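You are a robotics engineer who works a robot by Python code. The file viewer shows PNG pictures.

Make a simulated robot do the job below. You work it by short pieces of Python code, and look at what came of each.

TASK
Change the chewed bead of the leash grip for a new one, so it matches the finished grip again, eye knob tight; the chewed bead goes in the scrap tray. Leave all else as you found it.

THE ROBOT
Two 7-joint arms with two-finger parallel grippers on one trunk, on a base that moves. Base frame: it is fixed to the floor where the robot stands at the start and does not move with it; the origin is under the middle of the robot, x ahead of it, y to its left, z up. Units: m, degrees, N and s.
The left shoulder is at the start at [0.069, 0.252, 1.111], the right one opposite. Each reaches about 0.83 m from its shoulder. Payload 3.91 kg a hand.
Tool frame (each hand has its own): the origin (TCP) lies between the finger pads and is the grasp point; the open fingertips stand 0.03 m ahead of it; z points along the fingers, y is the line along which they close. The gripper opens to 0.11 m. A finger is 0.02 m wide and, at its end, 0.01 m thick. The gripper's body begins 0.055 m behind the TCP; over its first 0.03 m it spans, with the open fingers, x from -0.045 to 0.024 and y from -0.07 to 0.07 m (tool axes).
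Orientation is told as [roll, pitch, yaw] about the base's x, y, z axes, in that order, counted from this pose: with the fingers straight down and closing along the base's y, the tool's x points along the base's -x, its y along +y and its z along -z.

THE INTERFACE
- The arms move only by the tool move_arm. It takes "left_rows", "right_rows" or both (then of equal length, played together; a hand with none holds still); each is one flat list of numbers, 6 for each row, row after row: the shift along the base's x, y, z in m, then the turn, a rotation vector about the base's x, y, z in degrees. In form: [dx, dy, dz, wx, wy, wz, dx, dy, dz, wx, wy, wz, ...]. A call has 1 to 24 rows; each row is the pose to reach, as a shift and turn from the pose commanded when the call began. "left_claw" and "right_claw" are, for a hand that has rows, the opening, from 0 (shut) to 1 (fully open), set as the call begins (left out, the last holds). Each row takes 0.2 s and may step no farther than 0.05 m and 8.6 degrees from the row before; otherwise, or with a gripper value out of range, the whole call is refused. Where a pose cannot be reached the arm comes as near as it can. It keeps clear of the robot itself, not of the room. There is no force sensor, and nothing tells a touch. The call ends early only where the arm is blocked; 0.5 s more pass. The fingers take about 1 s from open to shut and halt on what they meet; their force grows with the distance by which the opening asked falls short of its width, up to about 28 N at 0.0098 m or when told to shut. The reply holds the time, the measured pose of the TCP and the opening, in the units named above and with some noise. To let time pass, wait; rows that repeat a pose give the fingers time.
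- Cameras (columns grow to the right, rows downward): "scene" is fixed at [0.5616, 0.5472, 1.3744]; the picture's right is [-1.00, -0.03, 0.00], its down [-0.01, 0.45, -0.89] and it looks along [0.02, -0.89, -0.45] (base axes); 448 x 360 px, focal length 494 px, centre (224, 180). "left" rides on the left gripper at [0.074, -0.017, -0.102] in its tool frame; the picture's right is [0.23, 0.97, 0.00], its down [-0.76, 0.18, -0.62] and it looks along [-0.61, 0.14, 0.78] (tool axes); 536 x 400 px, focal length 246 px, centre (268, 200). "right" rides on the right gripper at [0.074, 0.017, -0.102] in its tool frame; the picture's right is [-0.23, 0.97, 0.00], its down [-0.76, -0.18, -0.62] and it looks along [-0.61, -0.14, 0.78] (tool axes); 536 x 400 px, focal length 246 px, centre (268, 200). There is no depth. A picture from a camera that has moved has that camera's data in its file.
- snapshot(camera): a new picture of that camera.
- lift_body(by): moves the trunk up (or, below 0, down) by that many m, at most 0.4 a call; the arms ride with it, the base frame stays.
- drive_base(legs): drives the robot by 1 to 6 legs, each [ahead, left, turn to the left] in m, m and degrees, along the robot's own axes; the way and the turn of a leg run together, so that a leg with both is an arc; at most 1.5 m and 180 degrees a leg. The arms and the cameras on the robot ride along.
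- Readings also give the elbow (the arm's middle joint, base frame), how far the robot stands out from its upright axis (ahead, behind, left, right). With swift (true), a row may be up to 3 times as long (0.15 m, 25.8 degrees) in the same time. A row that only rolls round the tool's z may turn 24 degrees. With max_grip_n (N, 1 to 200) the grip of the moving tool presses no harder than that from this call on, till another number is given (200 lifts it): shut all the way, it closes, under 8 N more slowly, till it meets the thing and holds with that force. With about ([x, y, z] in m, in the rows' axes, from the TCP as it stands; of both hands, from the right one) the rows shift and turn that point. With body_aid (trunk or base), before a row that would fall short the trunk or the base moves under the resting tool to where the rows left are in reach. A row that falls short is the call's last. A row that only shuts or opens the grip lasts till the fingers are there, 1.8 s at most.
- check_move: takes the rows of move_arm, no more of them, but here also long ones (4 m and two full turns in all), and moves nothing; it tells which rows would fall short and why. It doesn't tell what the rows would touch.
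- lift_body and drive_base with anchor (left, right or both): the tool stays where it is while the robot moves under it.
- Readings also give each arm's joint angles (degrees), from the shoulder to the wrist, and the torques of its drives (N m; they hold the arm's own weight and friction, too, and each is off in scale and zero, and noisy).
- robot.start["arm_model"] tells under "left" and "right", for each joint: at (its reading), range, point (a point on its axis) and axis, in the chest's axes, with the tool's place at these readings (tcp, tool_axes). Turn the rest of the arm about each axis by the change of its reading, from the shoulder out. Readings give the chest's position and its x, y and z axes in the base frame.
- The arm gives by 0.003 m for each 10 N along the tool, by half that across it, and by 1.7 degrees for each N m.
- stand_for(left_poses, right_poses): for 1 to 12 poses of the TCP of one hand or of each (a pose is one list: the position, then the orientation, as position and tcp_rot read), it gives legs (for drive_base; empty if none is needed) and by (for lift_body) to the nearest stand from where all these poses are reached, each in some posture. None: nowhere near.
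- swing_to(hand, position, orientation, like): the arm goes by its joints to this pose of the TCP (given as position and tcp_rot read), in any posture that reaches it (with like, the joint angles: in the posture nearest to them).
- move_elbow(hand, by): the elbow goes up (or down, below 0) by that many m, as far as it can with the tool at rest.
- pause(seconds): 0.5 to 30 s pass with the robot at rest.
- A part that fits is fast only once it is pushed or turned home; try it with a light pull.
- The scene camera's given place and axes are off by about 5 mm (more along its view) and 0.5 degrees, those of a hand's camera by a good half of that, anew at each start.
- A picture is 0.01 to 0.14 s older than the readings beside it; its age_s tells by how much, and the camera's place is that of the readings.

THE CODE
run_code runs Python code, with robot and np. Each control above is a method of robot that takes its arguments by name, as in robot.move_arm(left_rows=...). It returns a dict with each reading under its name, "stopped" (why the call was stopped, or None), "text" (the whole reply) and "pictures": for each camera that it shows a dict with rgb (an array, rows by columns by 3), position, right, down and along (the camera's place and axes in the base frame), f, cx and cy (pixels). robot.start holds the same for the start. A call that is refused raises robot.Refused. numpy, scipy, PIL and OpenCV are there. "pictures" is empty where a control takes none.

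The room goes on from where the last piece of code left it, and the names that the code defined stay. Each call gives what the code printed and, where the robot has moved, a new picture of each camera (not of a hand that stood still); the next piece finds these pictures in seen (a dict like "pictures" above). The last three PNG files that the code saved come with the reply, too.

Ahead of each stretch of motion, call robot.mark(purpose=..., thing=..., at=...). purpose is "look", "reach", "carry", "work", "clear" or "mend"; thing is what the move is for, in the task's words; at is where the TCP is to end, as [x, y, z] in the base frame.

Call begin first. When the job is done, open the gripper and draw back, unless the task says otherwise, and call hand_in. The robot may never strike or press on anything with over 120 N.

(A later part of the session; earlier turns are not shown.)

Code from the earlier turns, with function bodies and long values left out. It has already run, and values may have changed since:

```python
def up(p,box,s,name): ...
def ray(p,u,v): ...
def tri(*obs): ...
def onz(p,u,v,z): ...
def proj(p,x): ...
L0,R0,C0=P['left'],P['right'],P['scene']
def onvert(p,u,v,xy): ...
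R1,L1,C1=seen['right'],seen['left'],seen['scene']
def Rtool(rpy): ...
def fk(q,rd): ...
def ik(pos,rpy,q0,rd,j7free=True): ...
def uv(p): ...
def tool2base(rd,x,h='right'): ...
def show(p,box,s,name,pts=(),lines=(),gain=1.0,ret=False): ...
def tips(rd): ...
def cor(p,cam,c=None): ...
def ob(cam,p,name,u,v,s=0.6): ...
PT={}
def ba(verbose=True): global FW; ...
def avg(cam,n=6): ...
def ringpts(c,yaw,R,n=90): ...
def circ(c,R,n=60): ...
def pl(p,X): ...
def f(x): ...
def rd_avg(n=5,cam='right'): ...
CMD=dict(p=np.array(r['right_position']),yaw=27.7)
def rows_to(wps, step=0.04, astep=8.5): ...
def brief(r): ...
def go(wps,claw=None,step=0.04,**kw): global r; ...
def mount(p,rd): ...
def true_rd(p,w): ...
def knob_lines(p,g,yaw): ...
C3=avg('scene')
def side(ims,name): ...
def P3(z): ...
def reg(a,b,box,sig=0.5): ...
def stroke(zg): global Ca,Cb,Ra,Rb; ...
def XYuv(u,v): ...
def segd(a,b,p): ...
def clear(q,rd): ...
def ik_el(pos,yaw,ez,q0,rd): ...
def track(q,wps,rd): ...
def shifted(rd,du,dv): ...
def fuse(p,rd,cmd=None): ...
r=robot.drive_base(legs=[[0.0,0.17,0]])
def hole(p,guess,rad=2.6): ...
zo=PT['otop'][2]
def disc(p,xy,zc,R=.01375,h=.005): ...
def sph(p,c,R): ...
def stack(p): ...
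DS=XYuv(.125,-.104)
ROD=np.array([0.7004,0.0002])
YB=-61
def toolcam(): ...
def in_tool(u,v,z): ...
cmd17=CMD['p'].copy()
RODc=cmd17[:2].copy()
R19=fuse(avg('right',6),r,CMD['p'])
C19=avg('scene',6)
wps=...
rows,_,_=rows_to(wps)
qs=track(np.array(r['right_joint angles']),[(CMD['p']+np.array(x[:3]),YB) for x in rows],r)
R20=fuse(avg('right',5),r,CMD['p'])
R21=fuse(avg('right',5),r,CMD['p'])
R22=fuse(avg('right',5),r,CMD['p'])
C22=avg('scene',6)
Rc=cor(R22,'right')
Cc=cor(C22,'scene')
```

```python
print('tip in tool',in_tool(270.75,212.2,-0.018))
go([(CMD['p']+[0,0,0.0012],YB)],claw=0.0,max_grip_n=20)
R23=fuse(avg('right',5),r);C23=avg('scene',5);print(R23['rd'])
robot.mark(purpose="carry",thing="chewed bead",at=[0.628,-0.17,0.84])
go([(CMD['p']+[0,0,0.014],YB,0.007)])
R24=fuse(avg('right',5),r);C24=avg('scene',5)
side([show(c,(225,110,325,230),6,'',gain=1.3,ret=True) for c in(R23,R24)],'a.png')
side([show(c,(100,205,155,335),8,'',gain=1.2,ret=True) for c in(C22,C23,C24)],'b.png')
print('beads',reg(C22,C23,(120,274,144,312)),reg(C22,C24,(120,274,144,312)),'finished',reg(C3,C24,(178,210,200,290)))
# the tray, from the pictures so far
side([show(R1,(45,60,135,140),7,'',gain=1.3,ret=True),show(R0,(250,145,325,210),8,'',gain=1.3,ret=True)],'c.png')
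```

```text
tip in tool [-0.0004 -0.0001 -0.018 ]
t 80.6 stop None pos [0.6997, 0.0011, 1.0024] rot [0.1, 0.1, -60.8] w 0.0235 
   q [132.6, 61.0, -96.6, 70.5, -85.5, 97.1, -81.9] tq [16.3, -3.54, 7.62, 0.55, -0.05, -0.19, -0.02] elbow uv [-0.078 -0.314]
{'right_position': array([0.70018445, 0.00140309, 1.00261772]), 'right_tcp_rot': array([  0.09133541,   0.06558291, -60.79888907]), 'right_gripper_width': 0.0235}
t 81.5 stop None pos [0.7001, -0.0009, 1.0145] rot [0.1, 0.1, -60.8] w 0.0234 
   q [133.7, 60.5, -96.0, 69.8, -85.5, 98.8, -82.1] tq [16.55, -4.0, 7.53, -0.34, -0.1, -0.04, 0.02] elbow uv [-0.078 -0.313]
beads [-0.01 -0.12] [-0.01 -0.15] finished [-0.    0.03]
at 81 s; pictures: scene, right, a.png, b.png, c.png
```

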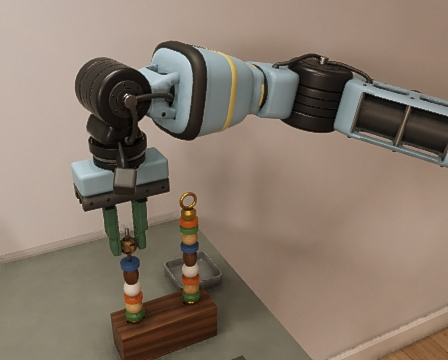

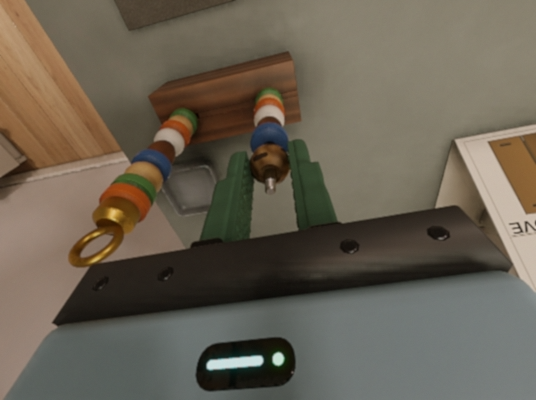

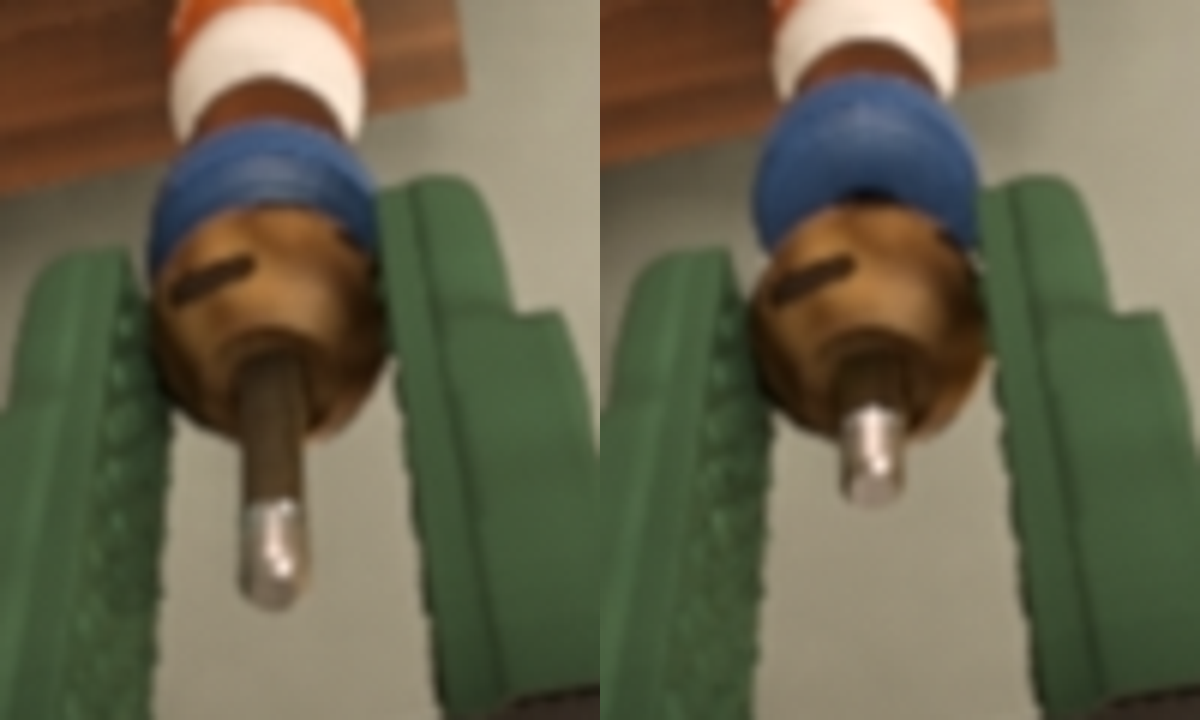

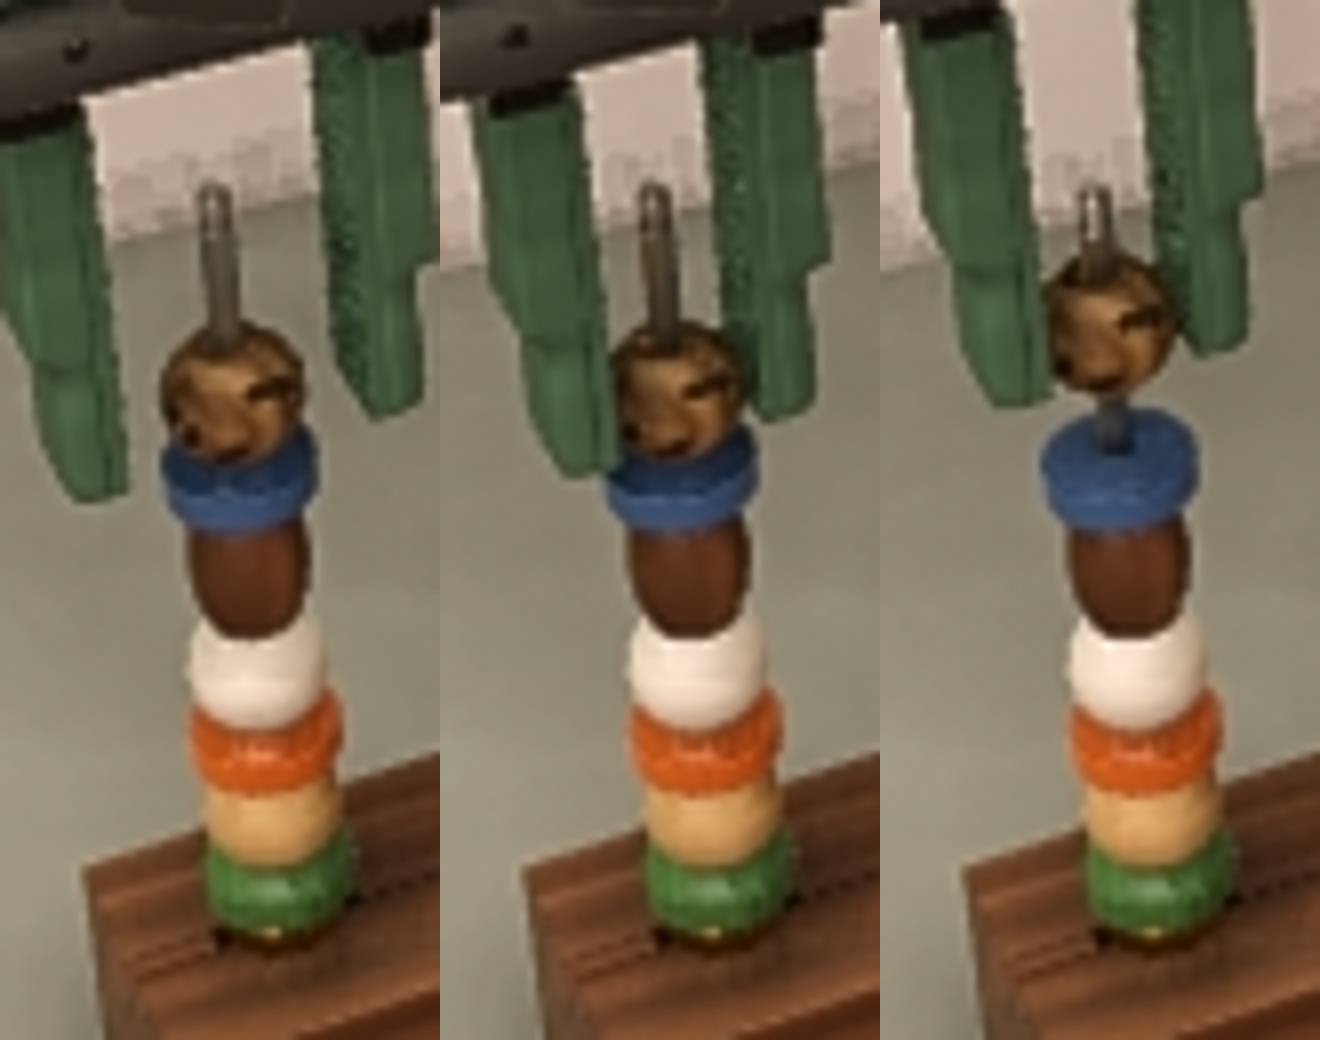

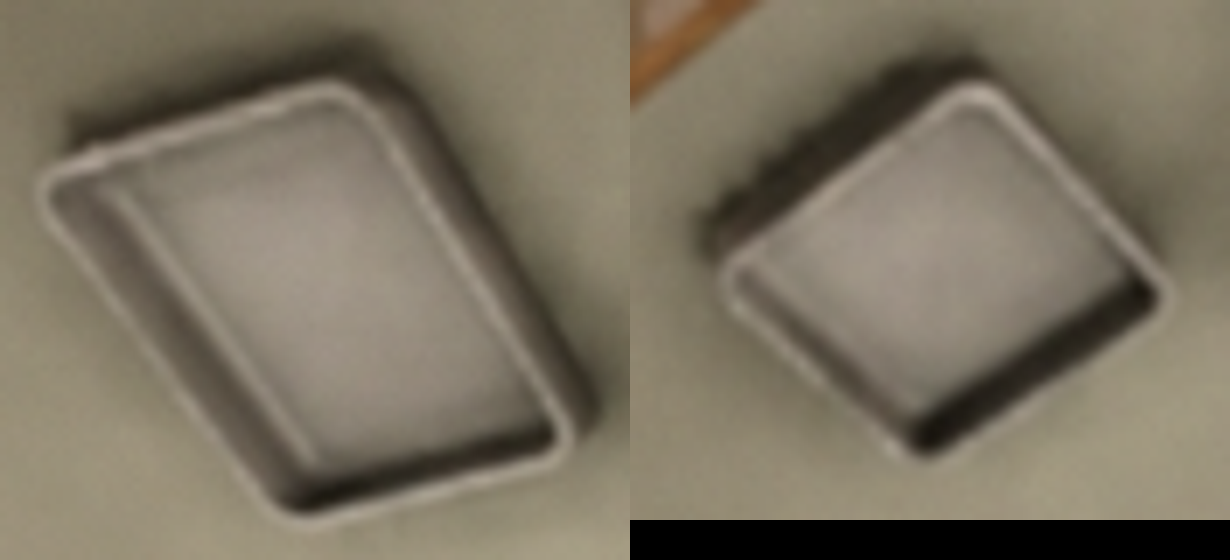

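```python
A=[(345,92),(45,190),(290,518),(568,455)];B=[(975,88),(724,280),(925,460),(1168,298)]
T=[tri((cor(R1,'right'),45+a[0]/7,60+a[1]/7),(cor(R0,'right'),250+(b[0]-630)/8,145+b[1]/8)) for a,b in zip(A,B)]
for t in T: print(t,uv(t[0]))
TR=np.mean([t[0] for t in T],0);print(TR,uv(TR))
tu,tv=uv(TR)
wps=[([*RODc,1.068],YB,0.018)]
rows,p_,_=rows_to(wps)
wpt=[([*XYuv(.22,-.335),1.072],YB,0.045),([*XYuv(.15,-.41),1.04],YB,0.045),([*XYuv(tu+.005,tv-.005),0.95],YB,0.045),([*XYuv(tu,tv),0.87],YB,0.04),([*XYuv(tu,tv),0.845],YB,0.0125)]
rows,_,_=rows_to(wps+wpt);print(len(rows),robot.check_move(right_rows=[float(v) for x in rows for v in x])['text'])
qs=track(np.array(r['right_joint angles']),[(CMD['p']+np.array(x[:3]),YB) for x in rows],r);print([clear(q,r) for q in qs]);print(qs[-1],uv(fk(qs[-1],r)[2][3]))
```

```text
(array([ 0.5764, -0.158 ,  0.8195]), [0.0007, 0.0007]) [ 0.045 -0.374]
(array([ 0.6148, -0.2263,  0.817 ]), [0.0004, 0.0004]) [ 0.047 -0.452]
(array([ 0.6826, -0.1892,  0.8163]), [0.0009, 0.0009]) [ 0.124 -0.451]
(array([ 0.6483, -0.1217,  0.8151]), [0.0019, 0.0019]) [ 0.126 -0.376]
[ 0.630525 -0.1738    0.816975] [ 0.086 -0.413]
15 every row is in reach
[np.float64(0.153), np.float64(0.165), np.float64(0.177), np.float64(0.184), np.float64(0.187), np.float64(0.192), np.float64(0.201), np.float64(0.188), np.float64(0.175), np.float64(0.163), np.float64(0.149), np.float64(0.139), np.float64(0.134), np.float64(0.134), np.float64(0.133)]
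[ 124.3   86.5 -108.9   83.6  -88.1   76.5  -94.4] [-0.211 -0.366]
at 81 s; pictures: scene
```

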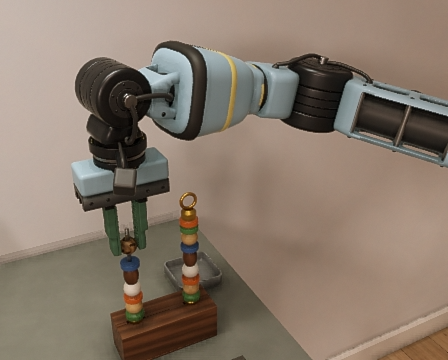

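```python
robot.mark(purpose="carry",thing="chewed bead",at=[*XYuv(tu,tv),0.841])
wps=[([*RODc,1.074],YB,0.015),([*XYuv(.222,-.335),1.08],-53,0.045),([*XYuv(.15,-.41),1.045],-35,0.045),([*XYuv(tu+.005,tv-.005),0.95],-31,0.045),([*XYuv(tu,tv),0.87],-31,0.04),([*XYuv(tu,tv),0.8415],-31,0.0095)]
go(wps)
R25=fuse(avg('right',4),r,CMD['p']);C25=avg('scene',4)
show(C25,(140,190,260,320),8,'a.png',gain=1.2)
print('finished',reg(C3,C25,(182,260,200,300)))
```

```text
t 85.2 stop None pos [0.6319, -0.176, 0.8402] rot [0.2, 0.2, -31.1] w 0.0234 
   q [116.1, 86.6, -100.8, 83.1, -88.2, 76.3, -124.8] tq [9.19, 1.01, 8.02, -0.09, -0.07, -0.09, 0.08] elbow uv [-0.21  -0.364]
finished [-0.12 -0.09]
at 85 s; pictures: scene, right, a.png
```

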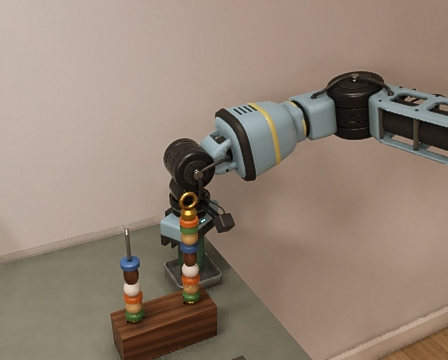

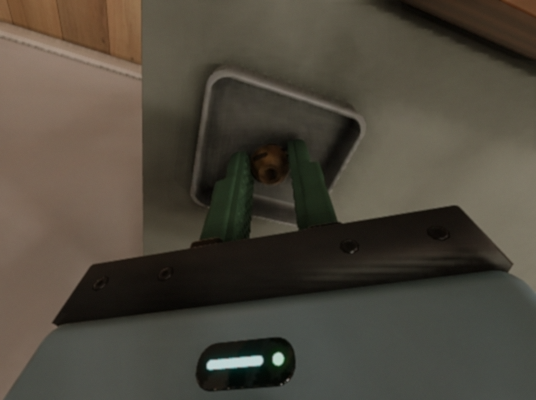

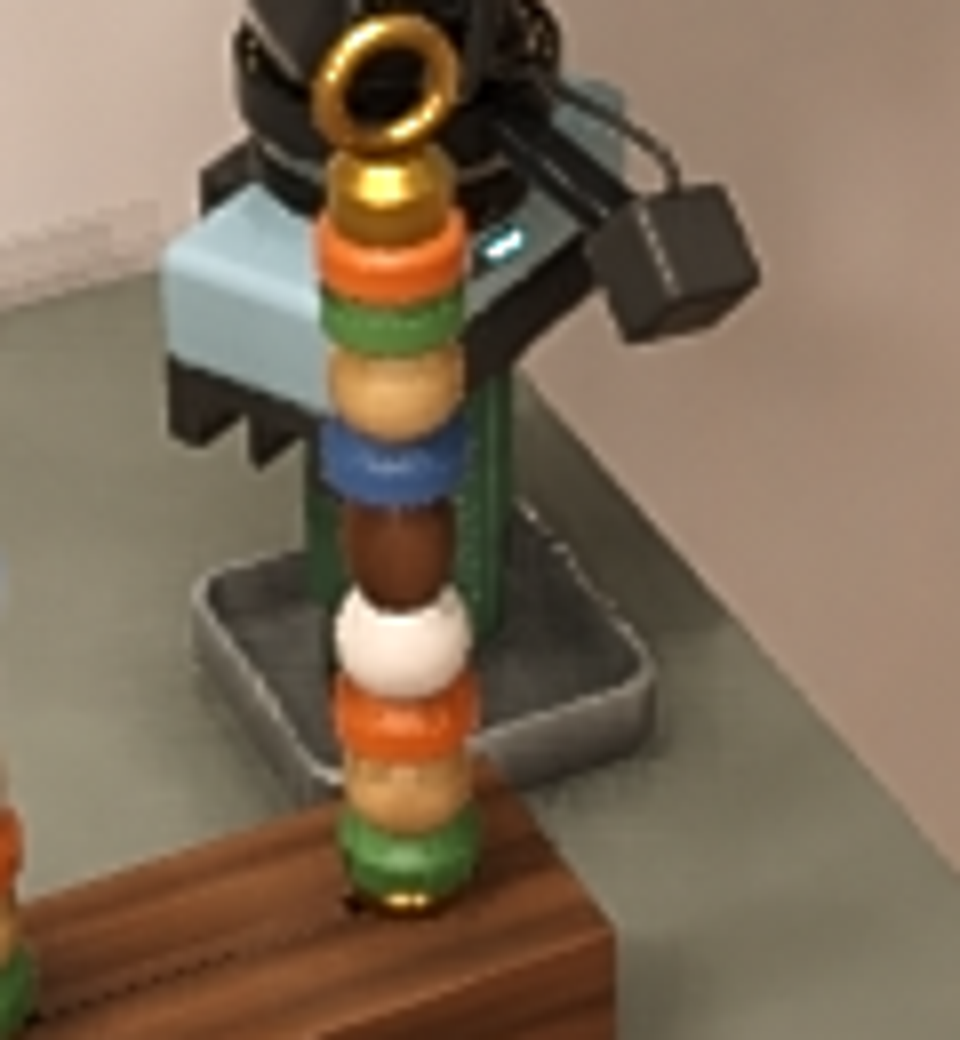

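```python
robot.mark(purpose="clear",thing="chewed bead",at=[*XYuv(tu,tv),0.90])
go([(None,None)],claw=0.37)
R26=avg('right',2)
W=PT['wood'][:2].copy()
wps=[([*XYuv(tu,tv),0.88],-31,0.04),([*XYuv(.08,-.41),1.0],-31,0.045),([*XYuv(.075,-.36),1.06],-36,0.045),([*XYuv(.075,-.29),1.075],-46,0.045),([*XYuv(.10,-.20),1.05],-56,0.048),([*XYuv(.14,-.15),0.97],YB,0.048),([*W,0.88],YB,0.032)]
rows,_,_=rows_to(wps);ck=robot.check_move(right_rows=[float(v) for x in rows for v in x])['text'];print(len(rows),ck)
qs=track(np.array(r['right_joint angles']),[(CMD['p']+np.array(x[:3]),CMD['yaw']+x[5]) for x in rows],r);cl_=[float(clear(q,r)) for q in qs];print(cl_)
if 'every row' in ck and min(cl_)>0.1:
    robot.mark(purpose="reach",thing="new wooden bead",at=[*W,0.838])
    go(wps)
    R27=fuse(avg('right',6),r,CMD['p']);C27=avg('scene',3);print(R27['rd'],clear(r['right_joint angles'],r))
    Rc=cor(R27,'right')
    show(R27,(235,95,305,175),12,'b.png',[proj(Rc,[*W,0.823])],lines=[sph(Rc,[*W,0.812],.0125)],gain=1.3)
show(R26,(180,60,380,240),4,'a.png',gain=1.6)
```

```text
t 85.8 stop None pos [0.6312, -0.1747, 0.8406] rot [0.2, 0.2, -31.1] w 0.0406 
   q [116.1, 86.6, -100.8, 83.2, -88.3, 76.3, -124.7] tq [9.28, 0.84, 7.87, -0.23, -0.07, -0.03, 0.0] elbow uv [-0.21  -0.364]
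17 every row is in reach
[0.135, 0.146, 0.167, 0.193, 0.204, 0.221, 0.219, 0.222, 0.212, 0.205, 0.202, 0.182, 0.166, 0.151, 0.135, 0.121, 0.11]
t 89.7 stop None pos [0.5678, 0.091, 0.8783] rot [0.2, 0.2, -61.1] w 0.0406 
   q [116.5, 65.9, -94.4, 106.6, -92.9, 83.8, -50.2] tq [13.86, 1.11, 8.03, 0.47, -0.1, -0.14, 0.03] elbow uv [-0.097 -0.328]
{'right_position': array([0.56815292, 0.09087395, 0.87936999]), 'right_tcp_rot': array([  0.19114778,   0.11416313, -61.08772282]), 'right_gripper_width': 0.0406} 0.11
at 90 s; pictures: scene, right, b.png, a.png
```

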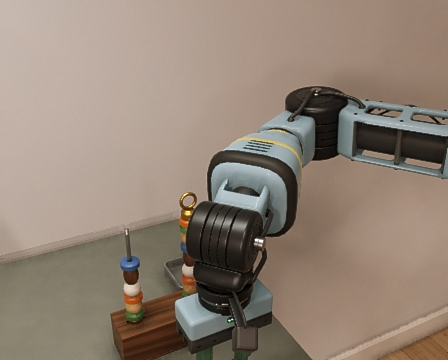

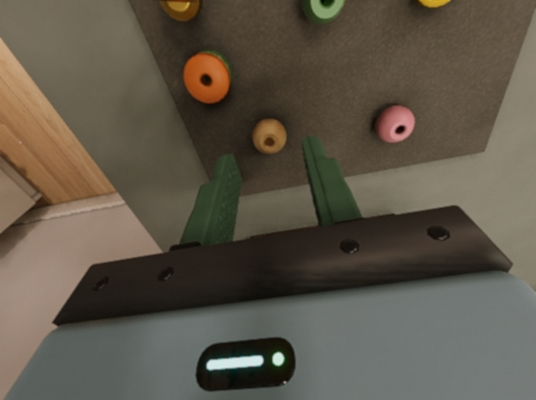

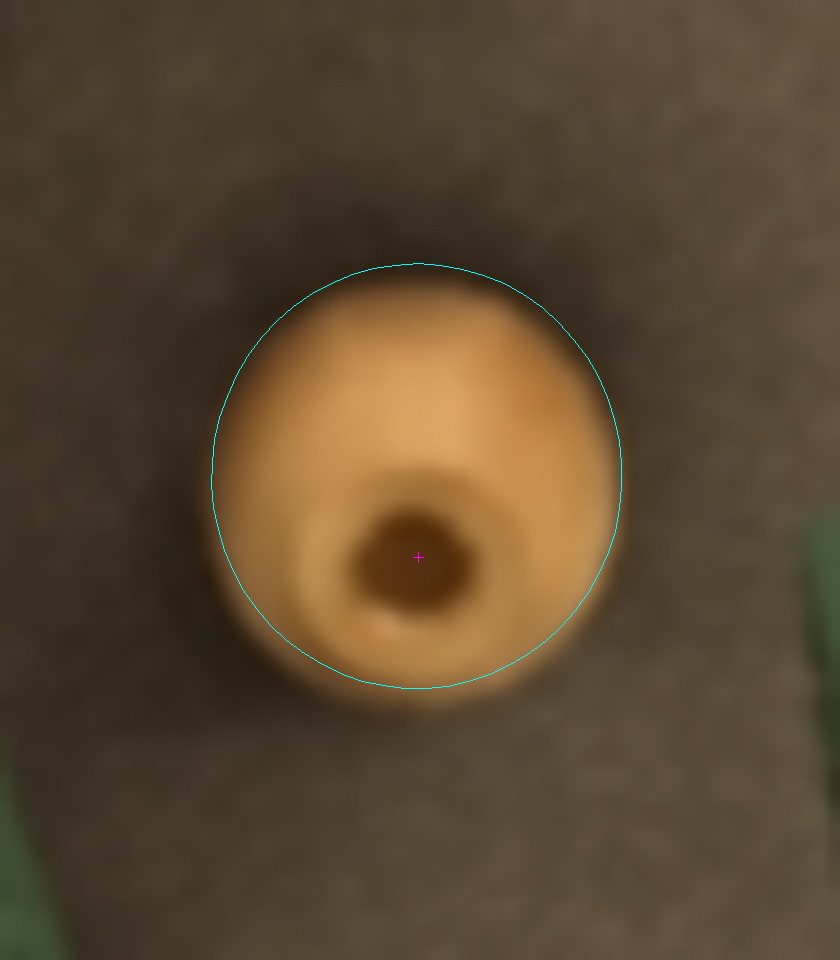

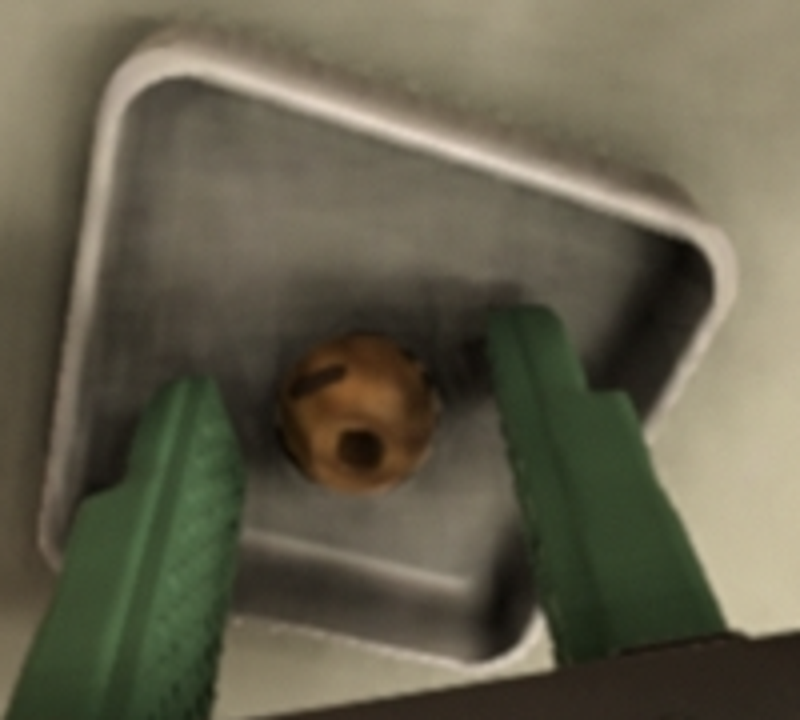

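```python
o=in_tool(235+415/12,95+496/12,0.8794-0.8123);print(o)
d=Rtool([0,0,YB])@np.array([o[0],o[1],0]);print(d)
go([(np.r_[CMD['p'][:2]+d[:2],0.852],YB,0.03),(np.r_[CMD['p'][:2]+d[:2],0.8385],YB,0.014)])
R28=fuse(avg('right',6),r,CMD['p']);C28=avg('scene',3);print(R28['rd'],clear(r['right_joint angles'],r))
Tc=toolcam();zc=R28['rd']['right_position'][2]-0.8123
def sph_t(c,R):
    c=np.array(c);d=c-Tc['position'];d/=np.linalg.norm(d);a=np.cross(d,[0,0,1]);a/=np.linalg.norm(a);b=np.cross(d,a);t=np.linspace(0,2*np.pi,60)
    return pl(Tc,c+R*(np.cos(t)[:,None]*a+np.sin(t)[:,None]*b))
side([show(R28,(235,130,305,200),10,'',[proj(Tc,[0,0,zc-.011])],lines=[sph_t([0,0,zc],.0125)],gain=1.4,ret=True),show(R23,(235,130,305,200),10,'',[proj(Tc,[0,0,.0257-.011])],lines=[sph_t([0,0,.0257],.0125)],gain=1.4,ret=True)],'a.png')
```

```text
[-0.0008 -0.0003  0.0671]
[ 0.00012546 -0.00084514  0.        ]
t 90.5 stop None pos [0.5677, 0.0895, 0.8371] rot [0.2, 0.2, -61.1] w 0.0406 
   q [111.9, 65.0, -95.6, 105.0, -96.1, 79.0, -50.3] tq [14.83, 2.07, 8.07, 0.31, -0.2, -0.19, 0.1] elbow uv [-0.095 -0.325]
{'right_position': array([0.56829055, 0.0898665 , 0.83802357]), 'right_tcp_rot': array([  0.19510561,   0.12852084, -61.12727107]), 'right_gripper_width': 0.0406} 0.106
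at 90 s; pictures: scene, right, a.png
```

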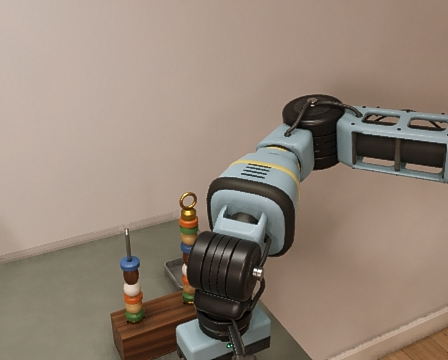

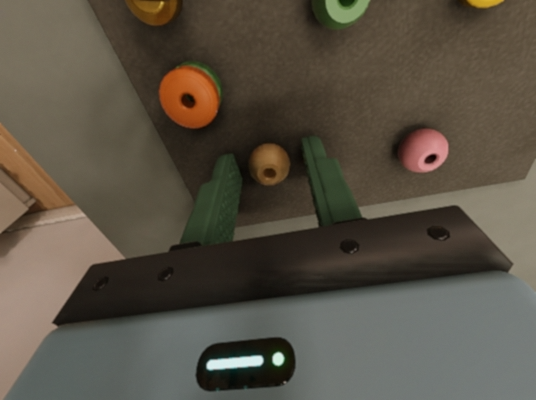

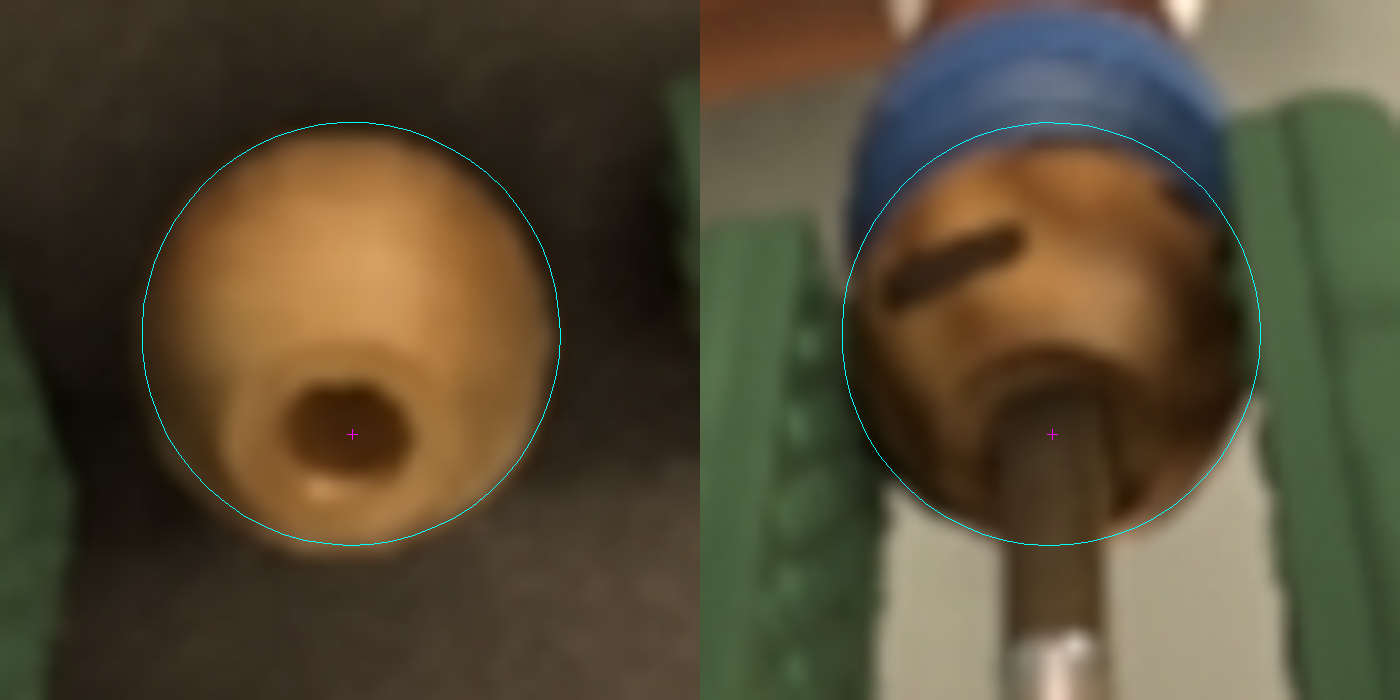

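```python
go([(None,None)],claw=0.0,max_grip_n=20)
R29=fuse(avg('right',5),r,CMD['p'])
robot.mark(purpose="carry",thing="new wooden bead",at=[*RODc,1.004])
w0=CMD['p'][:2].copy()
go([([*w0,0.865],YB,0.014),([*XYuv(.17,-.15),0.96],YB,0.048),([*XYuv(.21,-.19),1.05],YB,0.048),([*XYuv(.229,-.255),1.076],YB,0.04),([*RODc,1.072],YB,0.019),([*RODc,1.064],YB,0.008)])
R30=fuse(avg('right',8),r,CMD['p']);C30=avg('scene',8);print(R30['rd'])
side([show(c,(235,75,305,200),7,'',[proj(Tc,[0,0,zc-.011])],lines=[sph_t([0,0,zc],.0125)],gain=1.3,ret=True) for c in(R29,R30,R19)],'a.png')
side([show(c,(105,190,150,275),12,'',gain=1.2,ret=True) for c in(C30,C19)],'b.png')
print('lower beads vs disc reference (hand px)',reg(R19,R30,(255,76,286,108)),'block',reg(R19,R30,(235,48,300,75)),'finger (scene px)',reg(C19,C30,(137,200,147,222)),'rod',reg(C19,C30,(122,230,133,243)))
```

```text
t 91.4 stop None pos [0.5688, 0.0896, 0.8376] rot [0.3, 0.2, -61.1] w 0.0235 
   q [111.9, 65.1, -95.6, 105.1, -96.2, 79.0, -50.4] tq [14.53, 1.26, 8.34, 1.36, -0.02, -0.03, -0.01] elbow uv [-0.095 -0.325]
t 94.6 stop None pos [0.6998, 0.0012, 1.0622] rot [0.1, 0.1, -61.1] w 0.0235 
   q [135.3, 58.2, -89.7, 66.0, -87.9, 106.3, -83.0] tq [17.04, -3.83, 7.27, 0.51, -0.04, -0.13, 0.1] elbow uv [-0.064 -0.303]
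{'right_position': array([0.69977365, 0.00112091, 1.06308696]), 'right_tcp_rot': array([ 9.38588217e-02,  5.51268755e-02, -6.10469962e+01]), 'right_gripper_width': 0.0235}
lower beads vs disc reference (hand px) [-0.79  0.11] block [-0.83 -0.01] finger (scene px) [-1.28  0.28] rod [-0.02 -0.04]
at 95 s; pictures: scene, right, a.png, b.png
```

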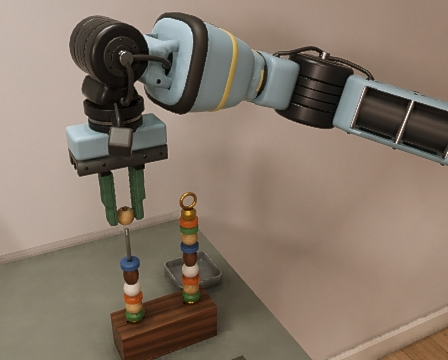

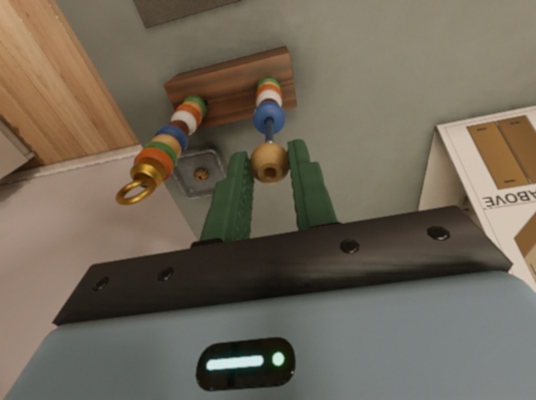

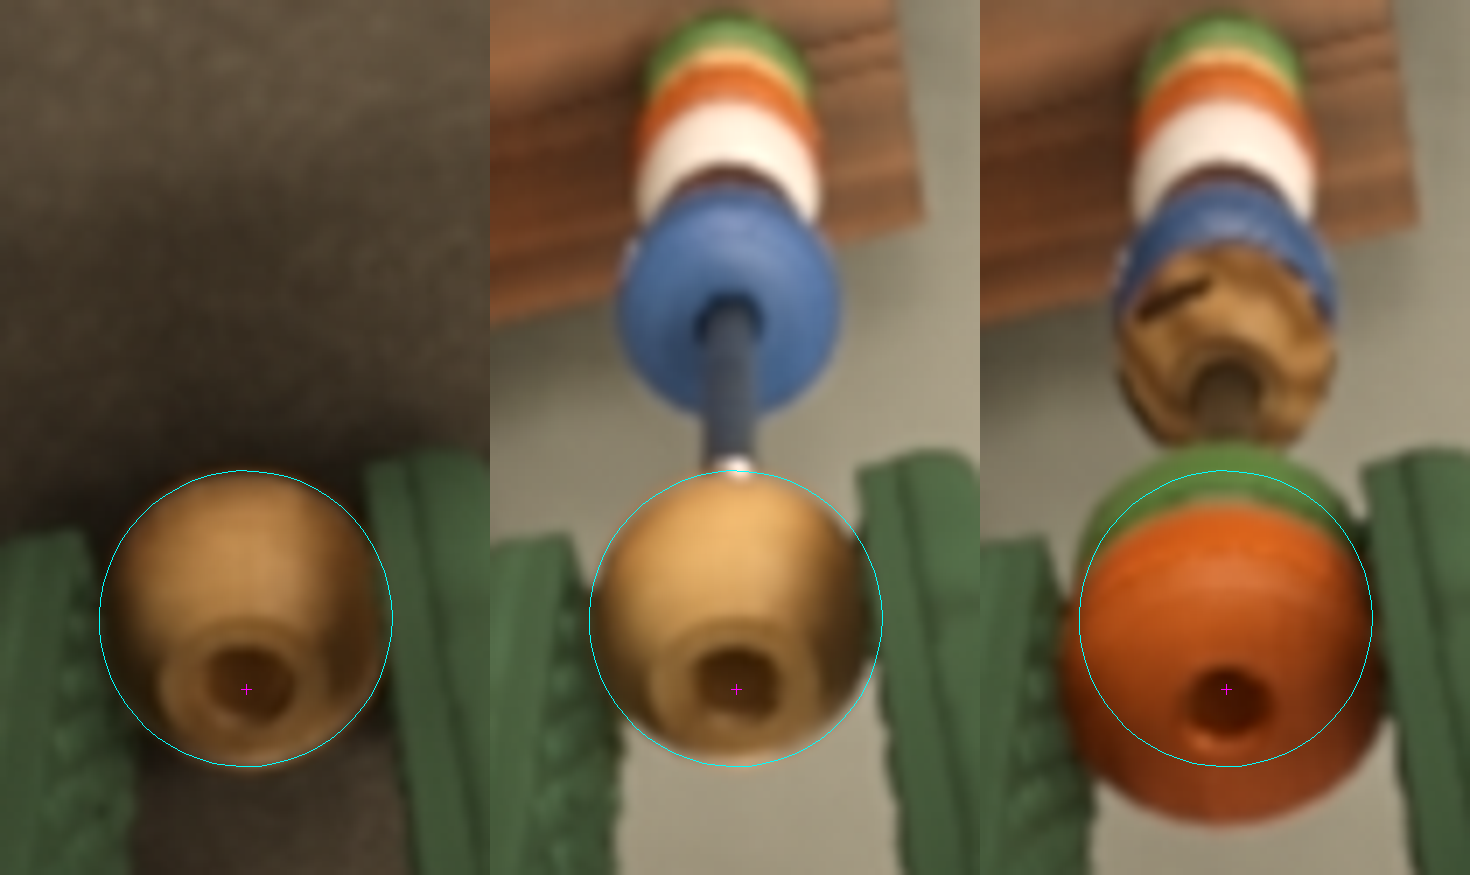

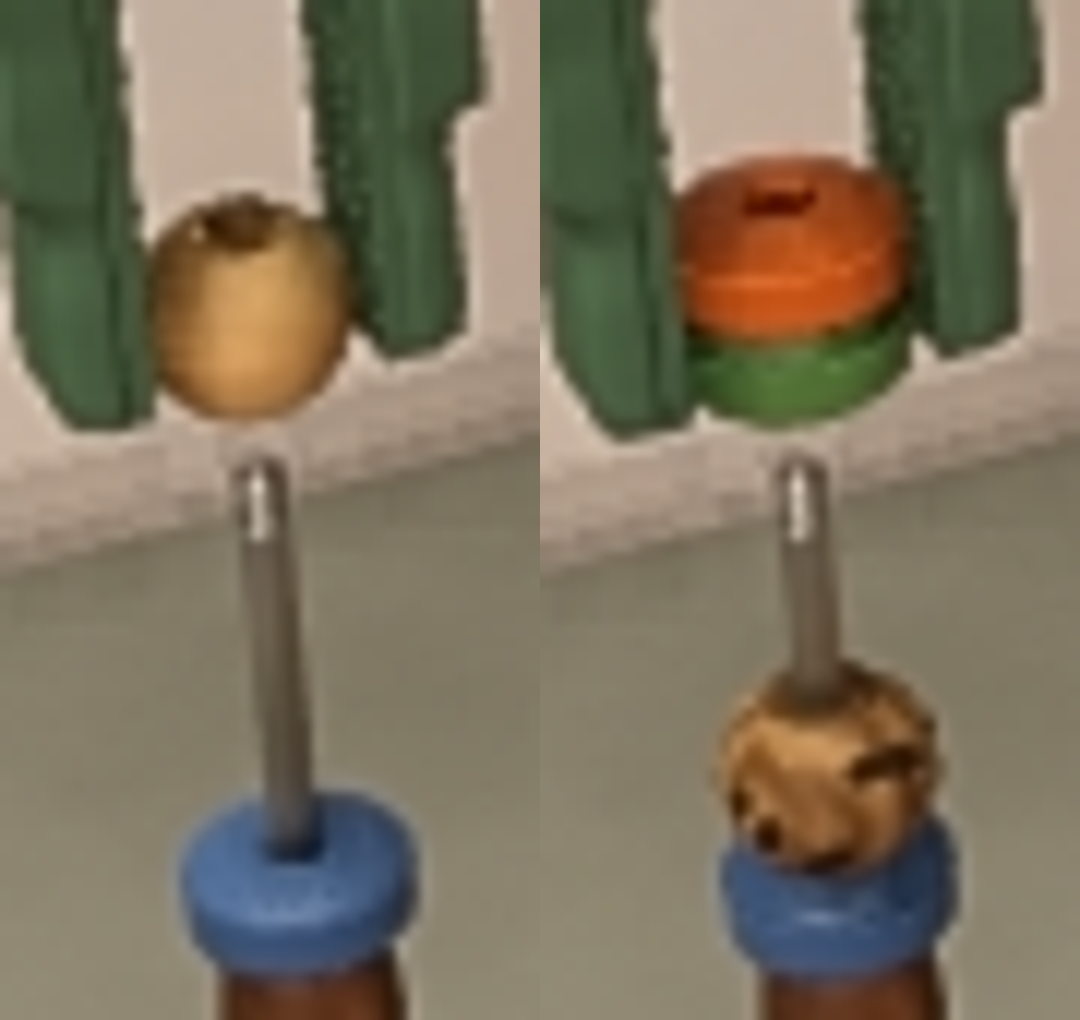

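```python
zt_=R30['rd']['right_position'][2]
print('blue hole',in_tool(269.3,121.0,zt_-0.9658),'rod at bright band',in_tool(269.15,140.3,zt_-1.008))
print('bead centre',in_tool(270.0,162.6,0.0257),'bead top hole',in_tool(270.2,172.6,0.0257-.011))
for z in(0.9658,1.0,1.018): print(z,proj(Tc,[0,0,zt_-z]))
# rod centre line across the picture rows
a=np.asarray(R30['rgb'],float)
print(a[136:139,263:277].mean(0).round().astype(int).T)
```

```text
blue hole [-0.0006 -0.0003  0.0973] rod at bright band [ 0.0016 -0.0001  0.0551]
bead centre [0.0007 0.0001 0.0257] bead top hole [0.0006 0.0001 0.0147]
0.9658 [269.5335046  120.17957774]
1.0 [269.75657103 137.49670499]
1.018 [269.90367288 148.91653819]
[[107 100  76  54  51  53  56  60  66  82 103 114 116 116]
 [101  95  72  52  51  55  59  63  68  81  99 108 109 109]
 [ 86  83  66  53  56  60  64  66  68  77  89  94  93  92]]
at 95 s; pictures: none, as the robot has not moved
```

```python
d=Rtool([0,0,YB])@np.array([-0.0007,-0.00055,0]);RODn=CMD['p'][:2]+d[:2];print(RODn)
robot.mark(purpose="work",thing="new wooden bead onto the rod",at=[*RODn,1.004])
go([([*RODn,1.060],YB,0.005),([*RODn,1.049],YB,0.004)])
R31=fuse(avg('right',5),r);C31=avg('scene',6);print(R31['rd'])
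side([show(c,(235,95,305,200),7,'',lines=[sph_t([0,0,zc],.0125)],gain=1.3,ret=True) for c in(R30,R31)],'a.png')
side([show(c,(105,190,150,275),12,'',gain=1.2,ret=True) for c in(C30,C31)],'b.png')
print('finger',reg(C30,C31,(137,200,147,222)),'blue',reg(C30,C31,(118,256,142,290)))
```

```text
[ 6.99433168e-01 -2.21588131e-04]
t 95.8 stop None pos [0.6991, 0.0005, 1.0466] rot [0.1, 0.1, -61.1] w 0.0235 
   q [133.7, 59.3, -89.7, 67.7, -87.9, 104.6, -82.4] tq [16.94, -3.31, 7.11, 0.29, 0.02, -0.09, 0.06] elbow uv [-0.068 -0.305]
{'right_position': array([6.98814187e-01, 4.82138013e-04, 1.04727280e+00]), 'right_tcp_rot': array([  0.0793426 ,   0.06438493, -61.10862662]), 'right_gripper_width': 0.0235}
finger [1.3 9.9] blue [ 0.21 -0.05]
at 96 s; pictures: scene, right, a.png, b.png
```

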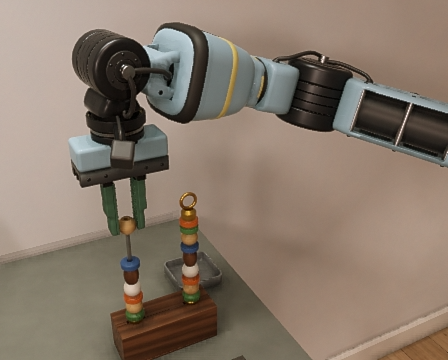

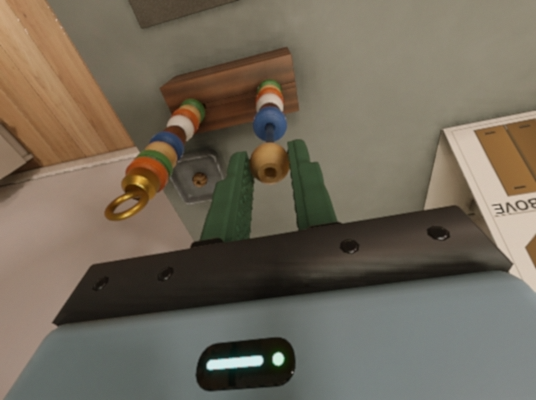

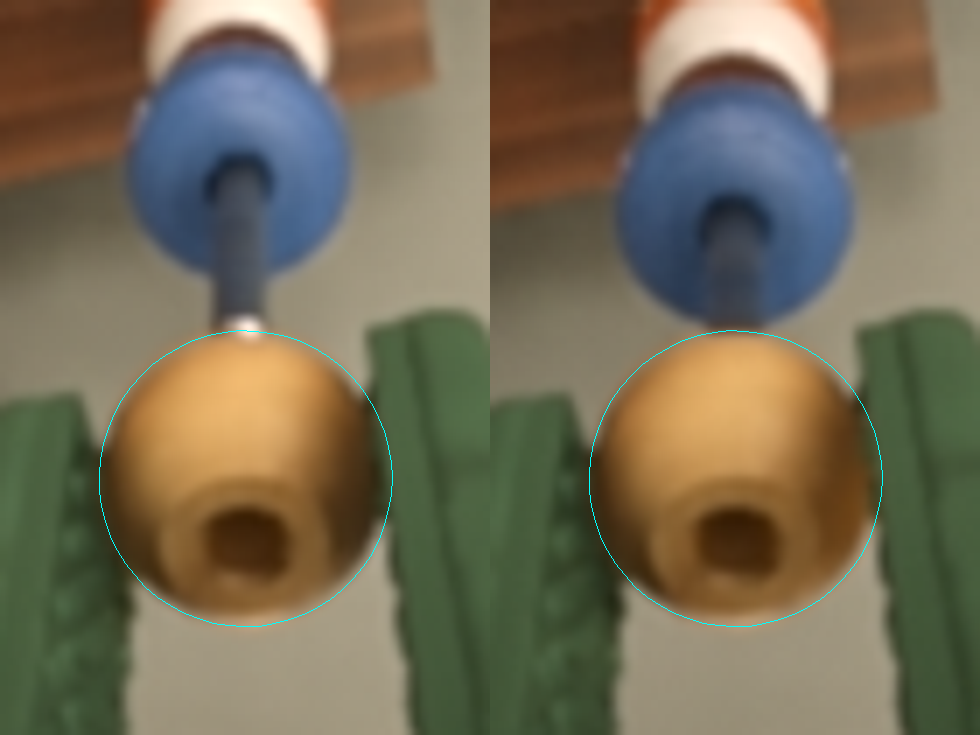

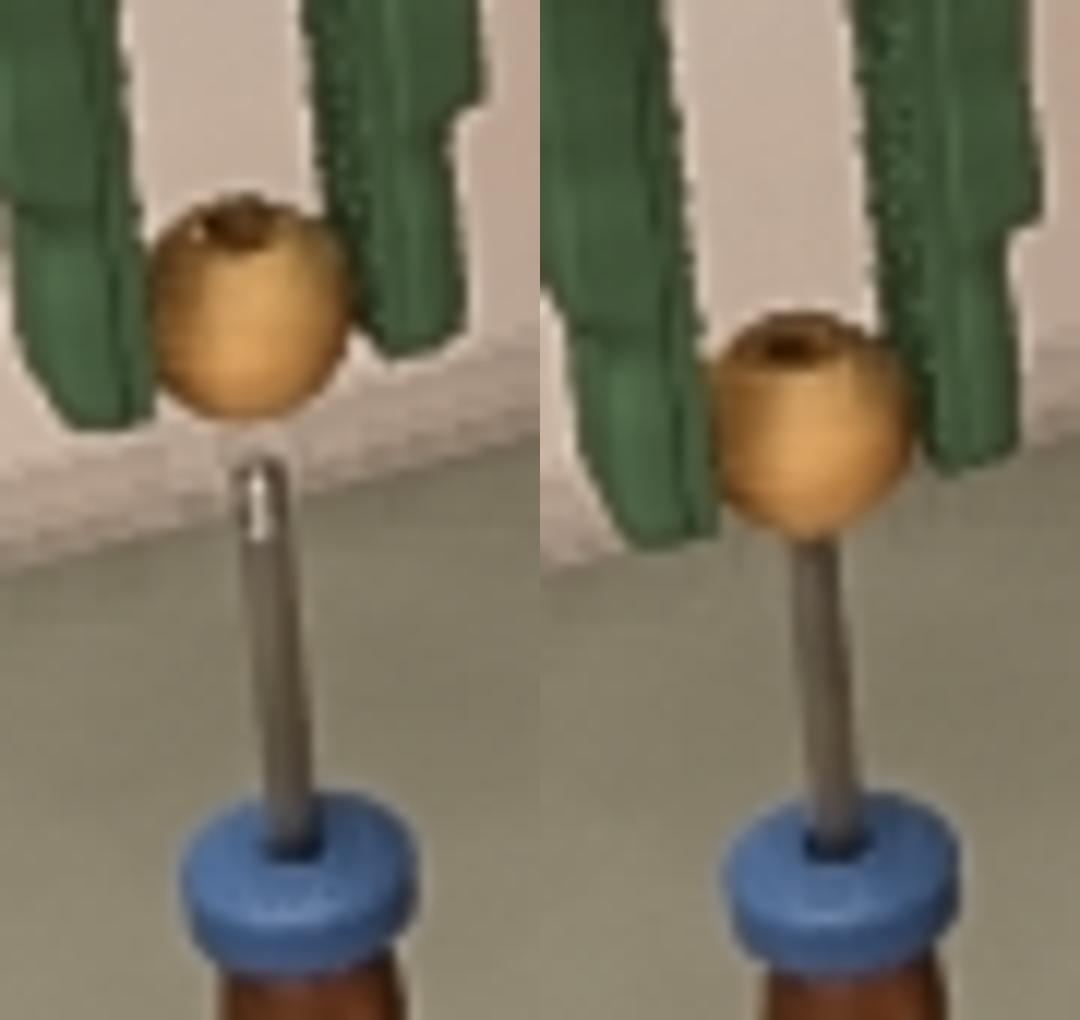

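```python
RODn=RODn+[0.0004,0.0001]
go([([*RODn,1.013],YB,0.012),([*RODn,1.0045],YB,0.0045)])
C32=avg('scene',4)
robot.mark(purpose="clear",thing="new wooden bead",at=[*RODn,1.06])
go([(None,None)],claw=0.37)
C33=avg('scene',4);R33=fuse(avg('right',4),r,CMD['p'])
robot.mark(purpose="reach",thing="orange and green beads",at=[*DS,0.835])
go([([*RODn,1.066],YB,0.021),([*XYuv(.229,-.255),1.07],YB,0.04),([*XYuv(.20,-.17),1.03],YB,0.048),([*XYuv(.14,-.112),0.92],YB,0.047),([*DS,0.862],YB,0.032),([*DS,0.8352],YB,0.014)])
R34=fuse(avg('right',6),r,CMD['p']);C34=avg('scene',6);print(R34['rd'])
side([show(c,(105,205,155,335),8,'',gain=1.2,ret=True) for c in(C32,C33,C34)],'a.png')
side([show(c,(235,125,305,205),7,'',[proj(Tc,[0,0,.0122])],gain=1.3,ret=True) for c in(R21,R34,R19)],'b.png')
print('discs vs as left',reg(R21,R34,(250,140,292,195)),'vs as carried',reg(R19,R34,(260,165,282,185)))
```

```text
t 97.5 stop None pos [0.7005, -0.0004, 1.0049] rot [0.0, -0.1, -61.1] w 0.0235 
   q [129.0, 61.0, -90.0, 70.2, -88.4, 99.7, -81.7] tq [16.86, -1.79, 7.55, 0.01, -0.05, -0.2, -0.09] elbow uv [-0.078 -0.308]
t 98.0 stop None pos [0.7005, -0.0006, 1.0047] rot [0.0, -0.1, -61.1] w 0.0404 
   q [128.9, 61.0, -90.0, 70.2, -88.4, 99.6, -81.7] tq [17.18, -2.82, 7.31, 0.5, -0.07, -0.04, 0.07] elbow uv [-0.078 -0.308]
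t 101.2 stop None pos [0.5203, 0.1174, 0.834] rot [0.0, -0.1, -61.1] w 0.0404 
   q [111.4, 63.6, -96.0, 114.0, -98.4, 79.7, -39.8] tq [14.25, 1.75, 7.7, 0.75, -0.04, -0.11, 0.04] elbow uv [-0.085 -0.321]
{'right_position': array([0.52002929, 0.11745081, 0.83475993]), 'right_tcp_rot': array([ 2.95930873e-02, -1.00890654e-02, -6.10882379e+01]), 'right_gripper_width': 0.0404}
discs vs as left [ 1.02 -2.35] vs as carried [ 0.13 -0.32]
at 101 s; pictures: scene, right, a.png, b.png
```

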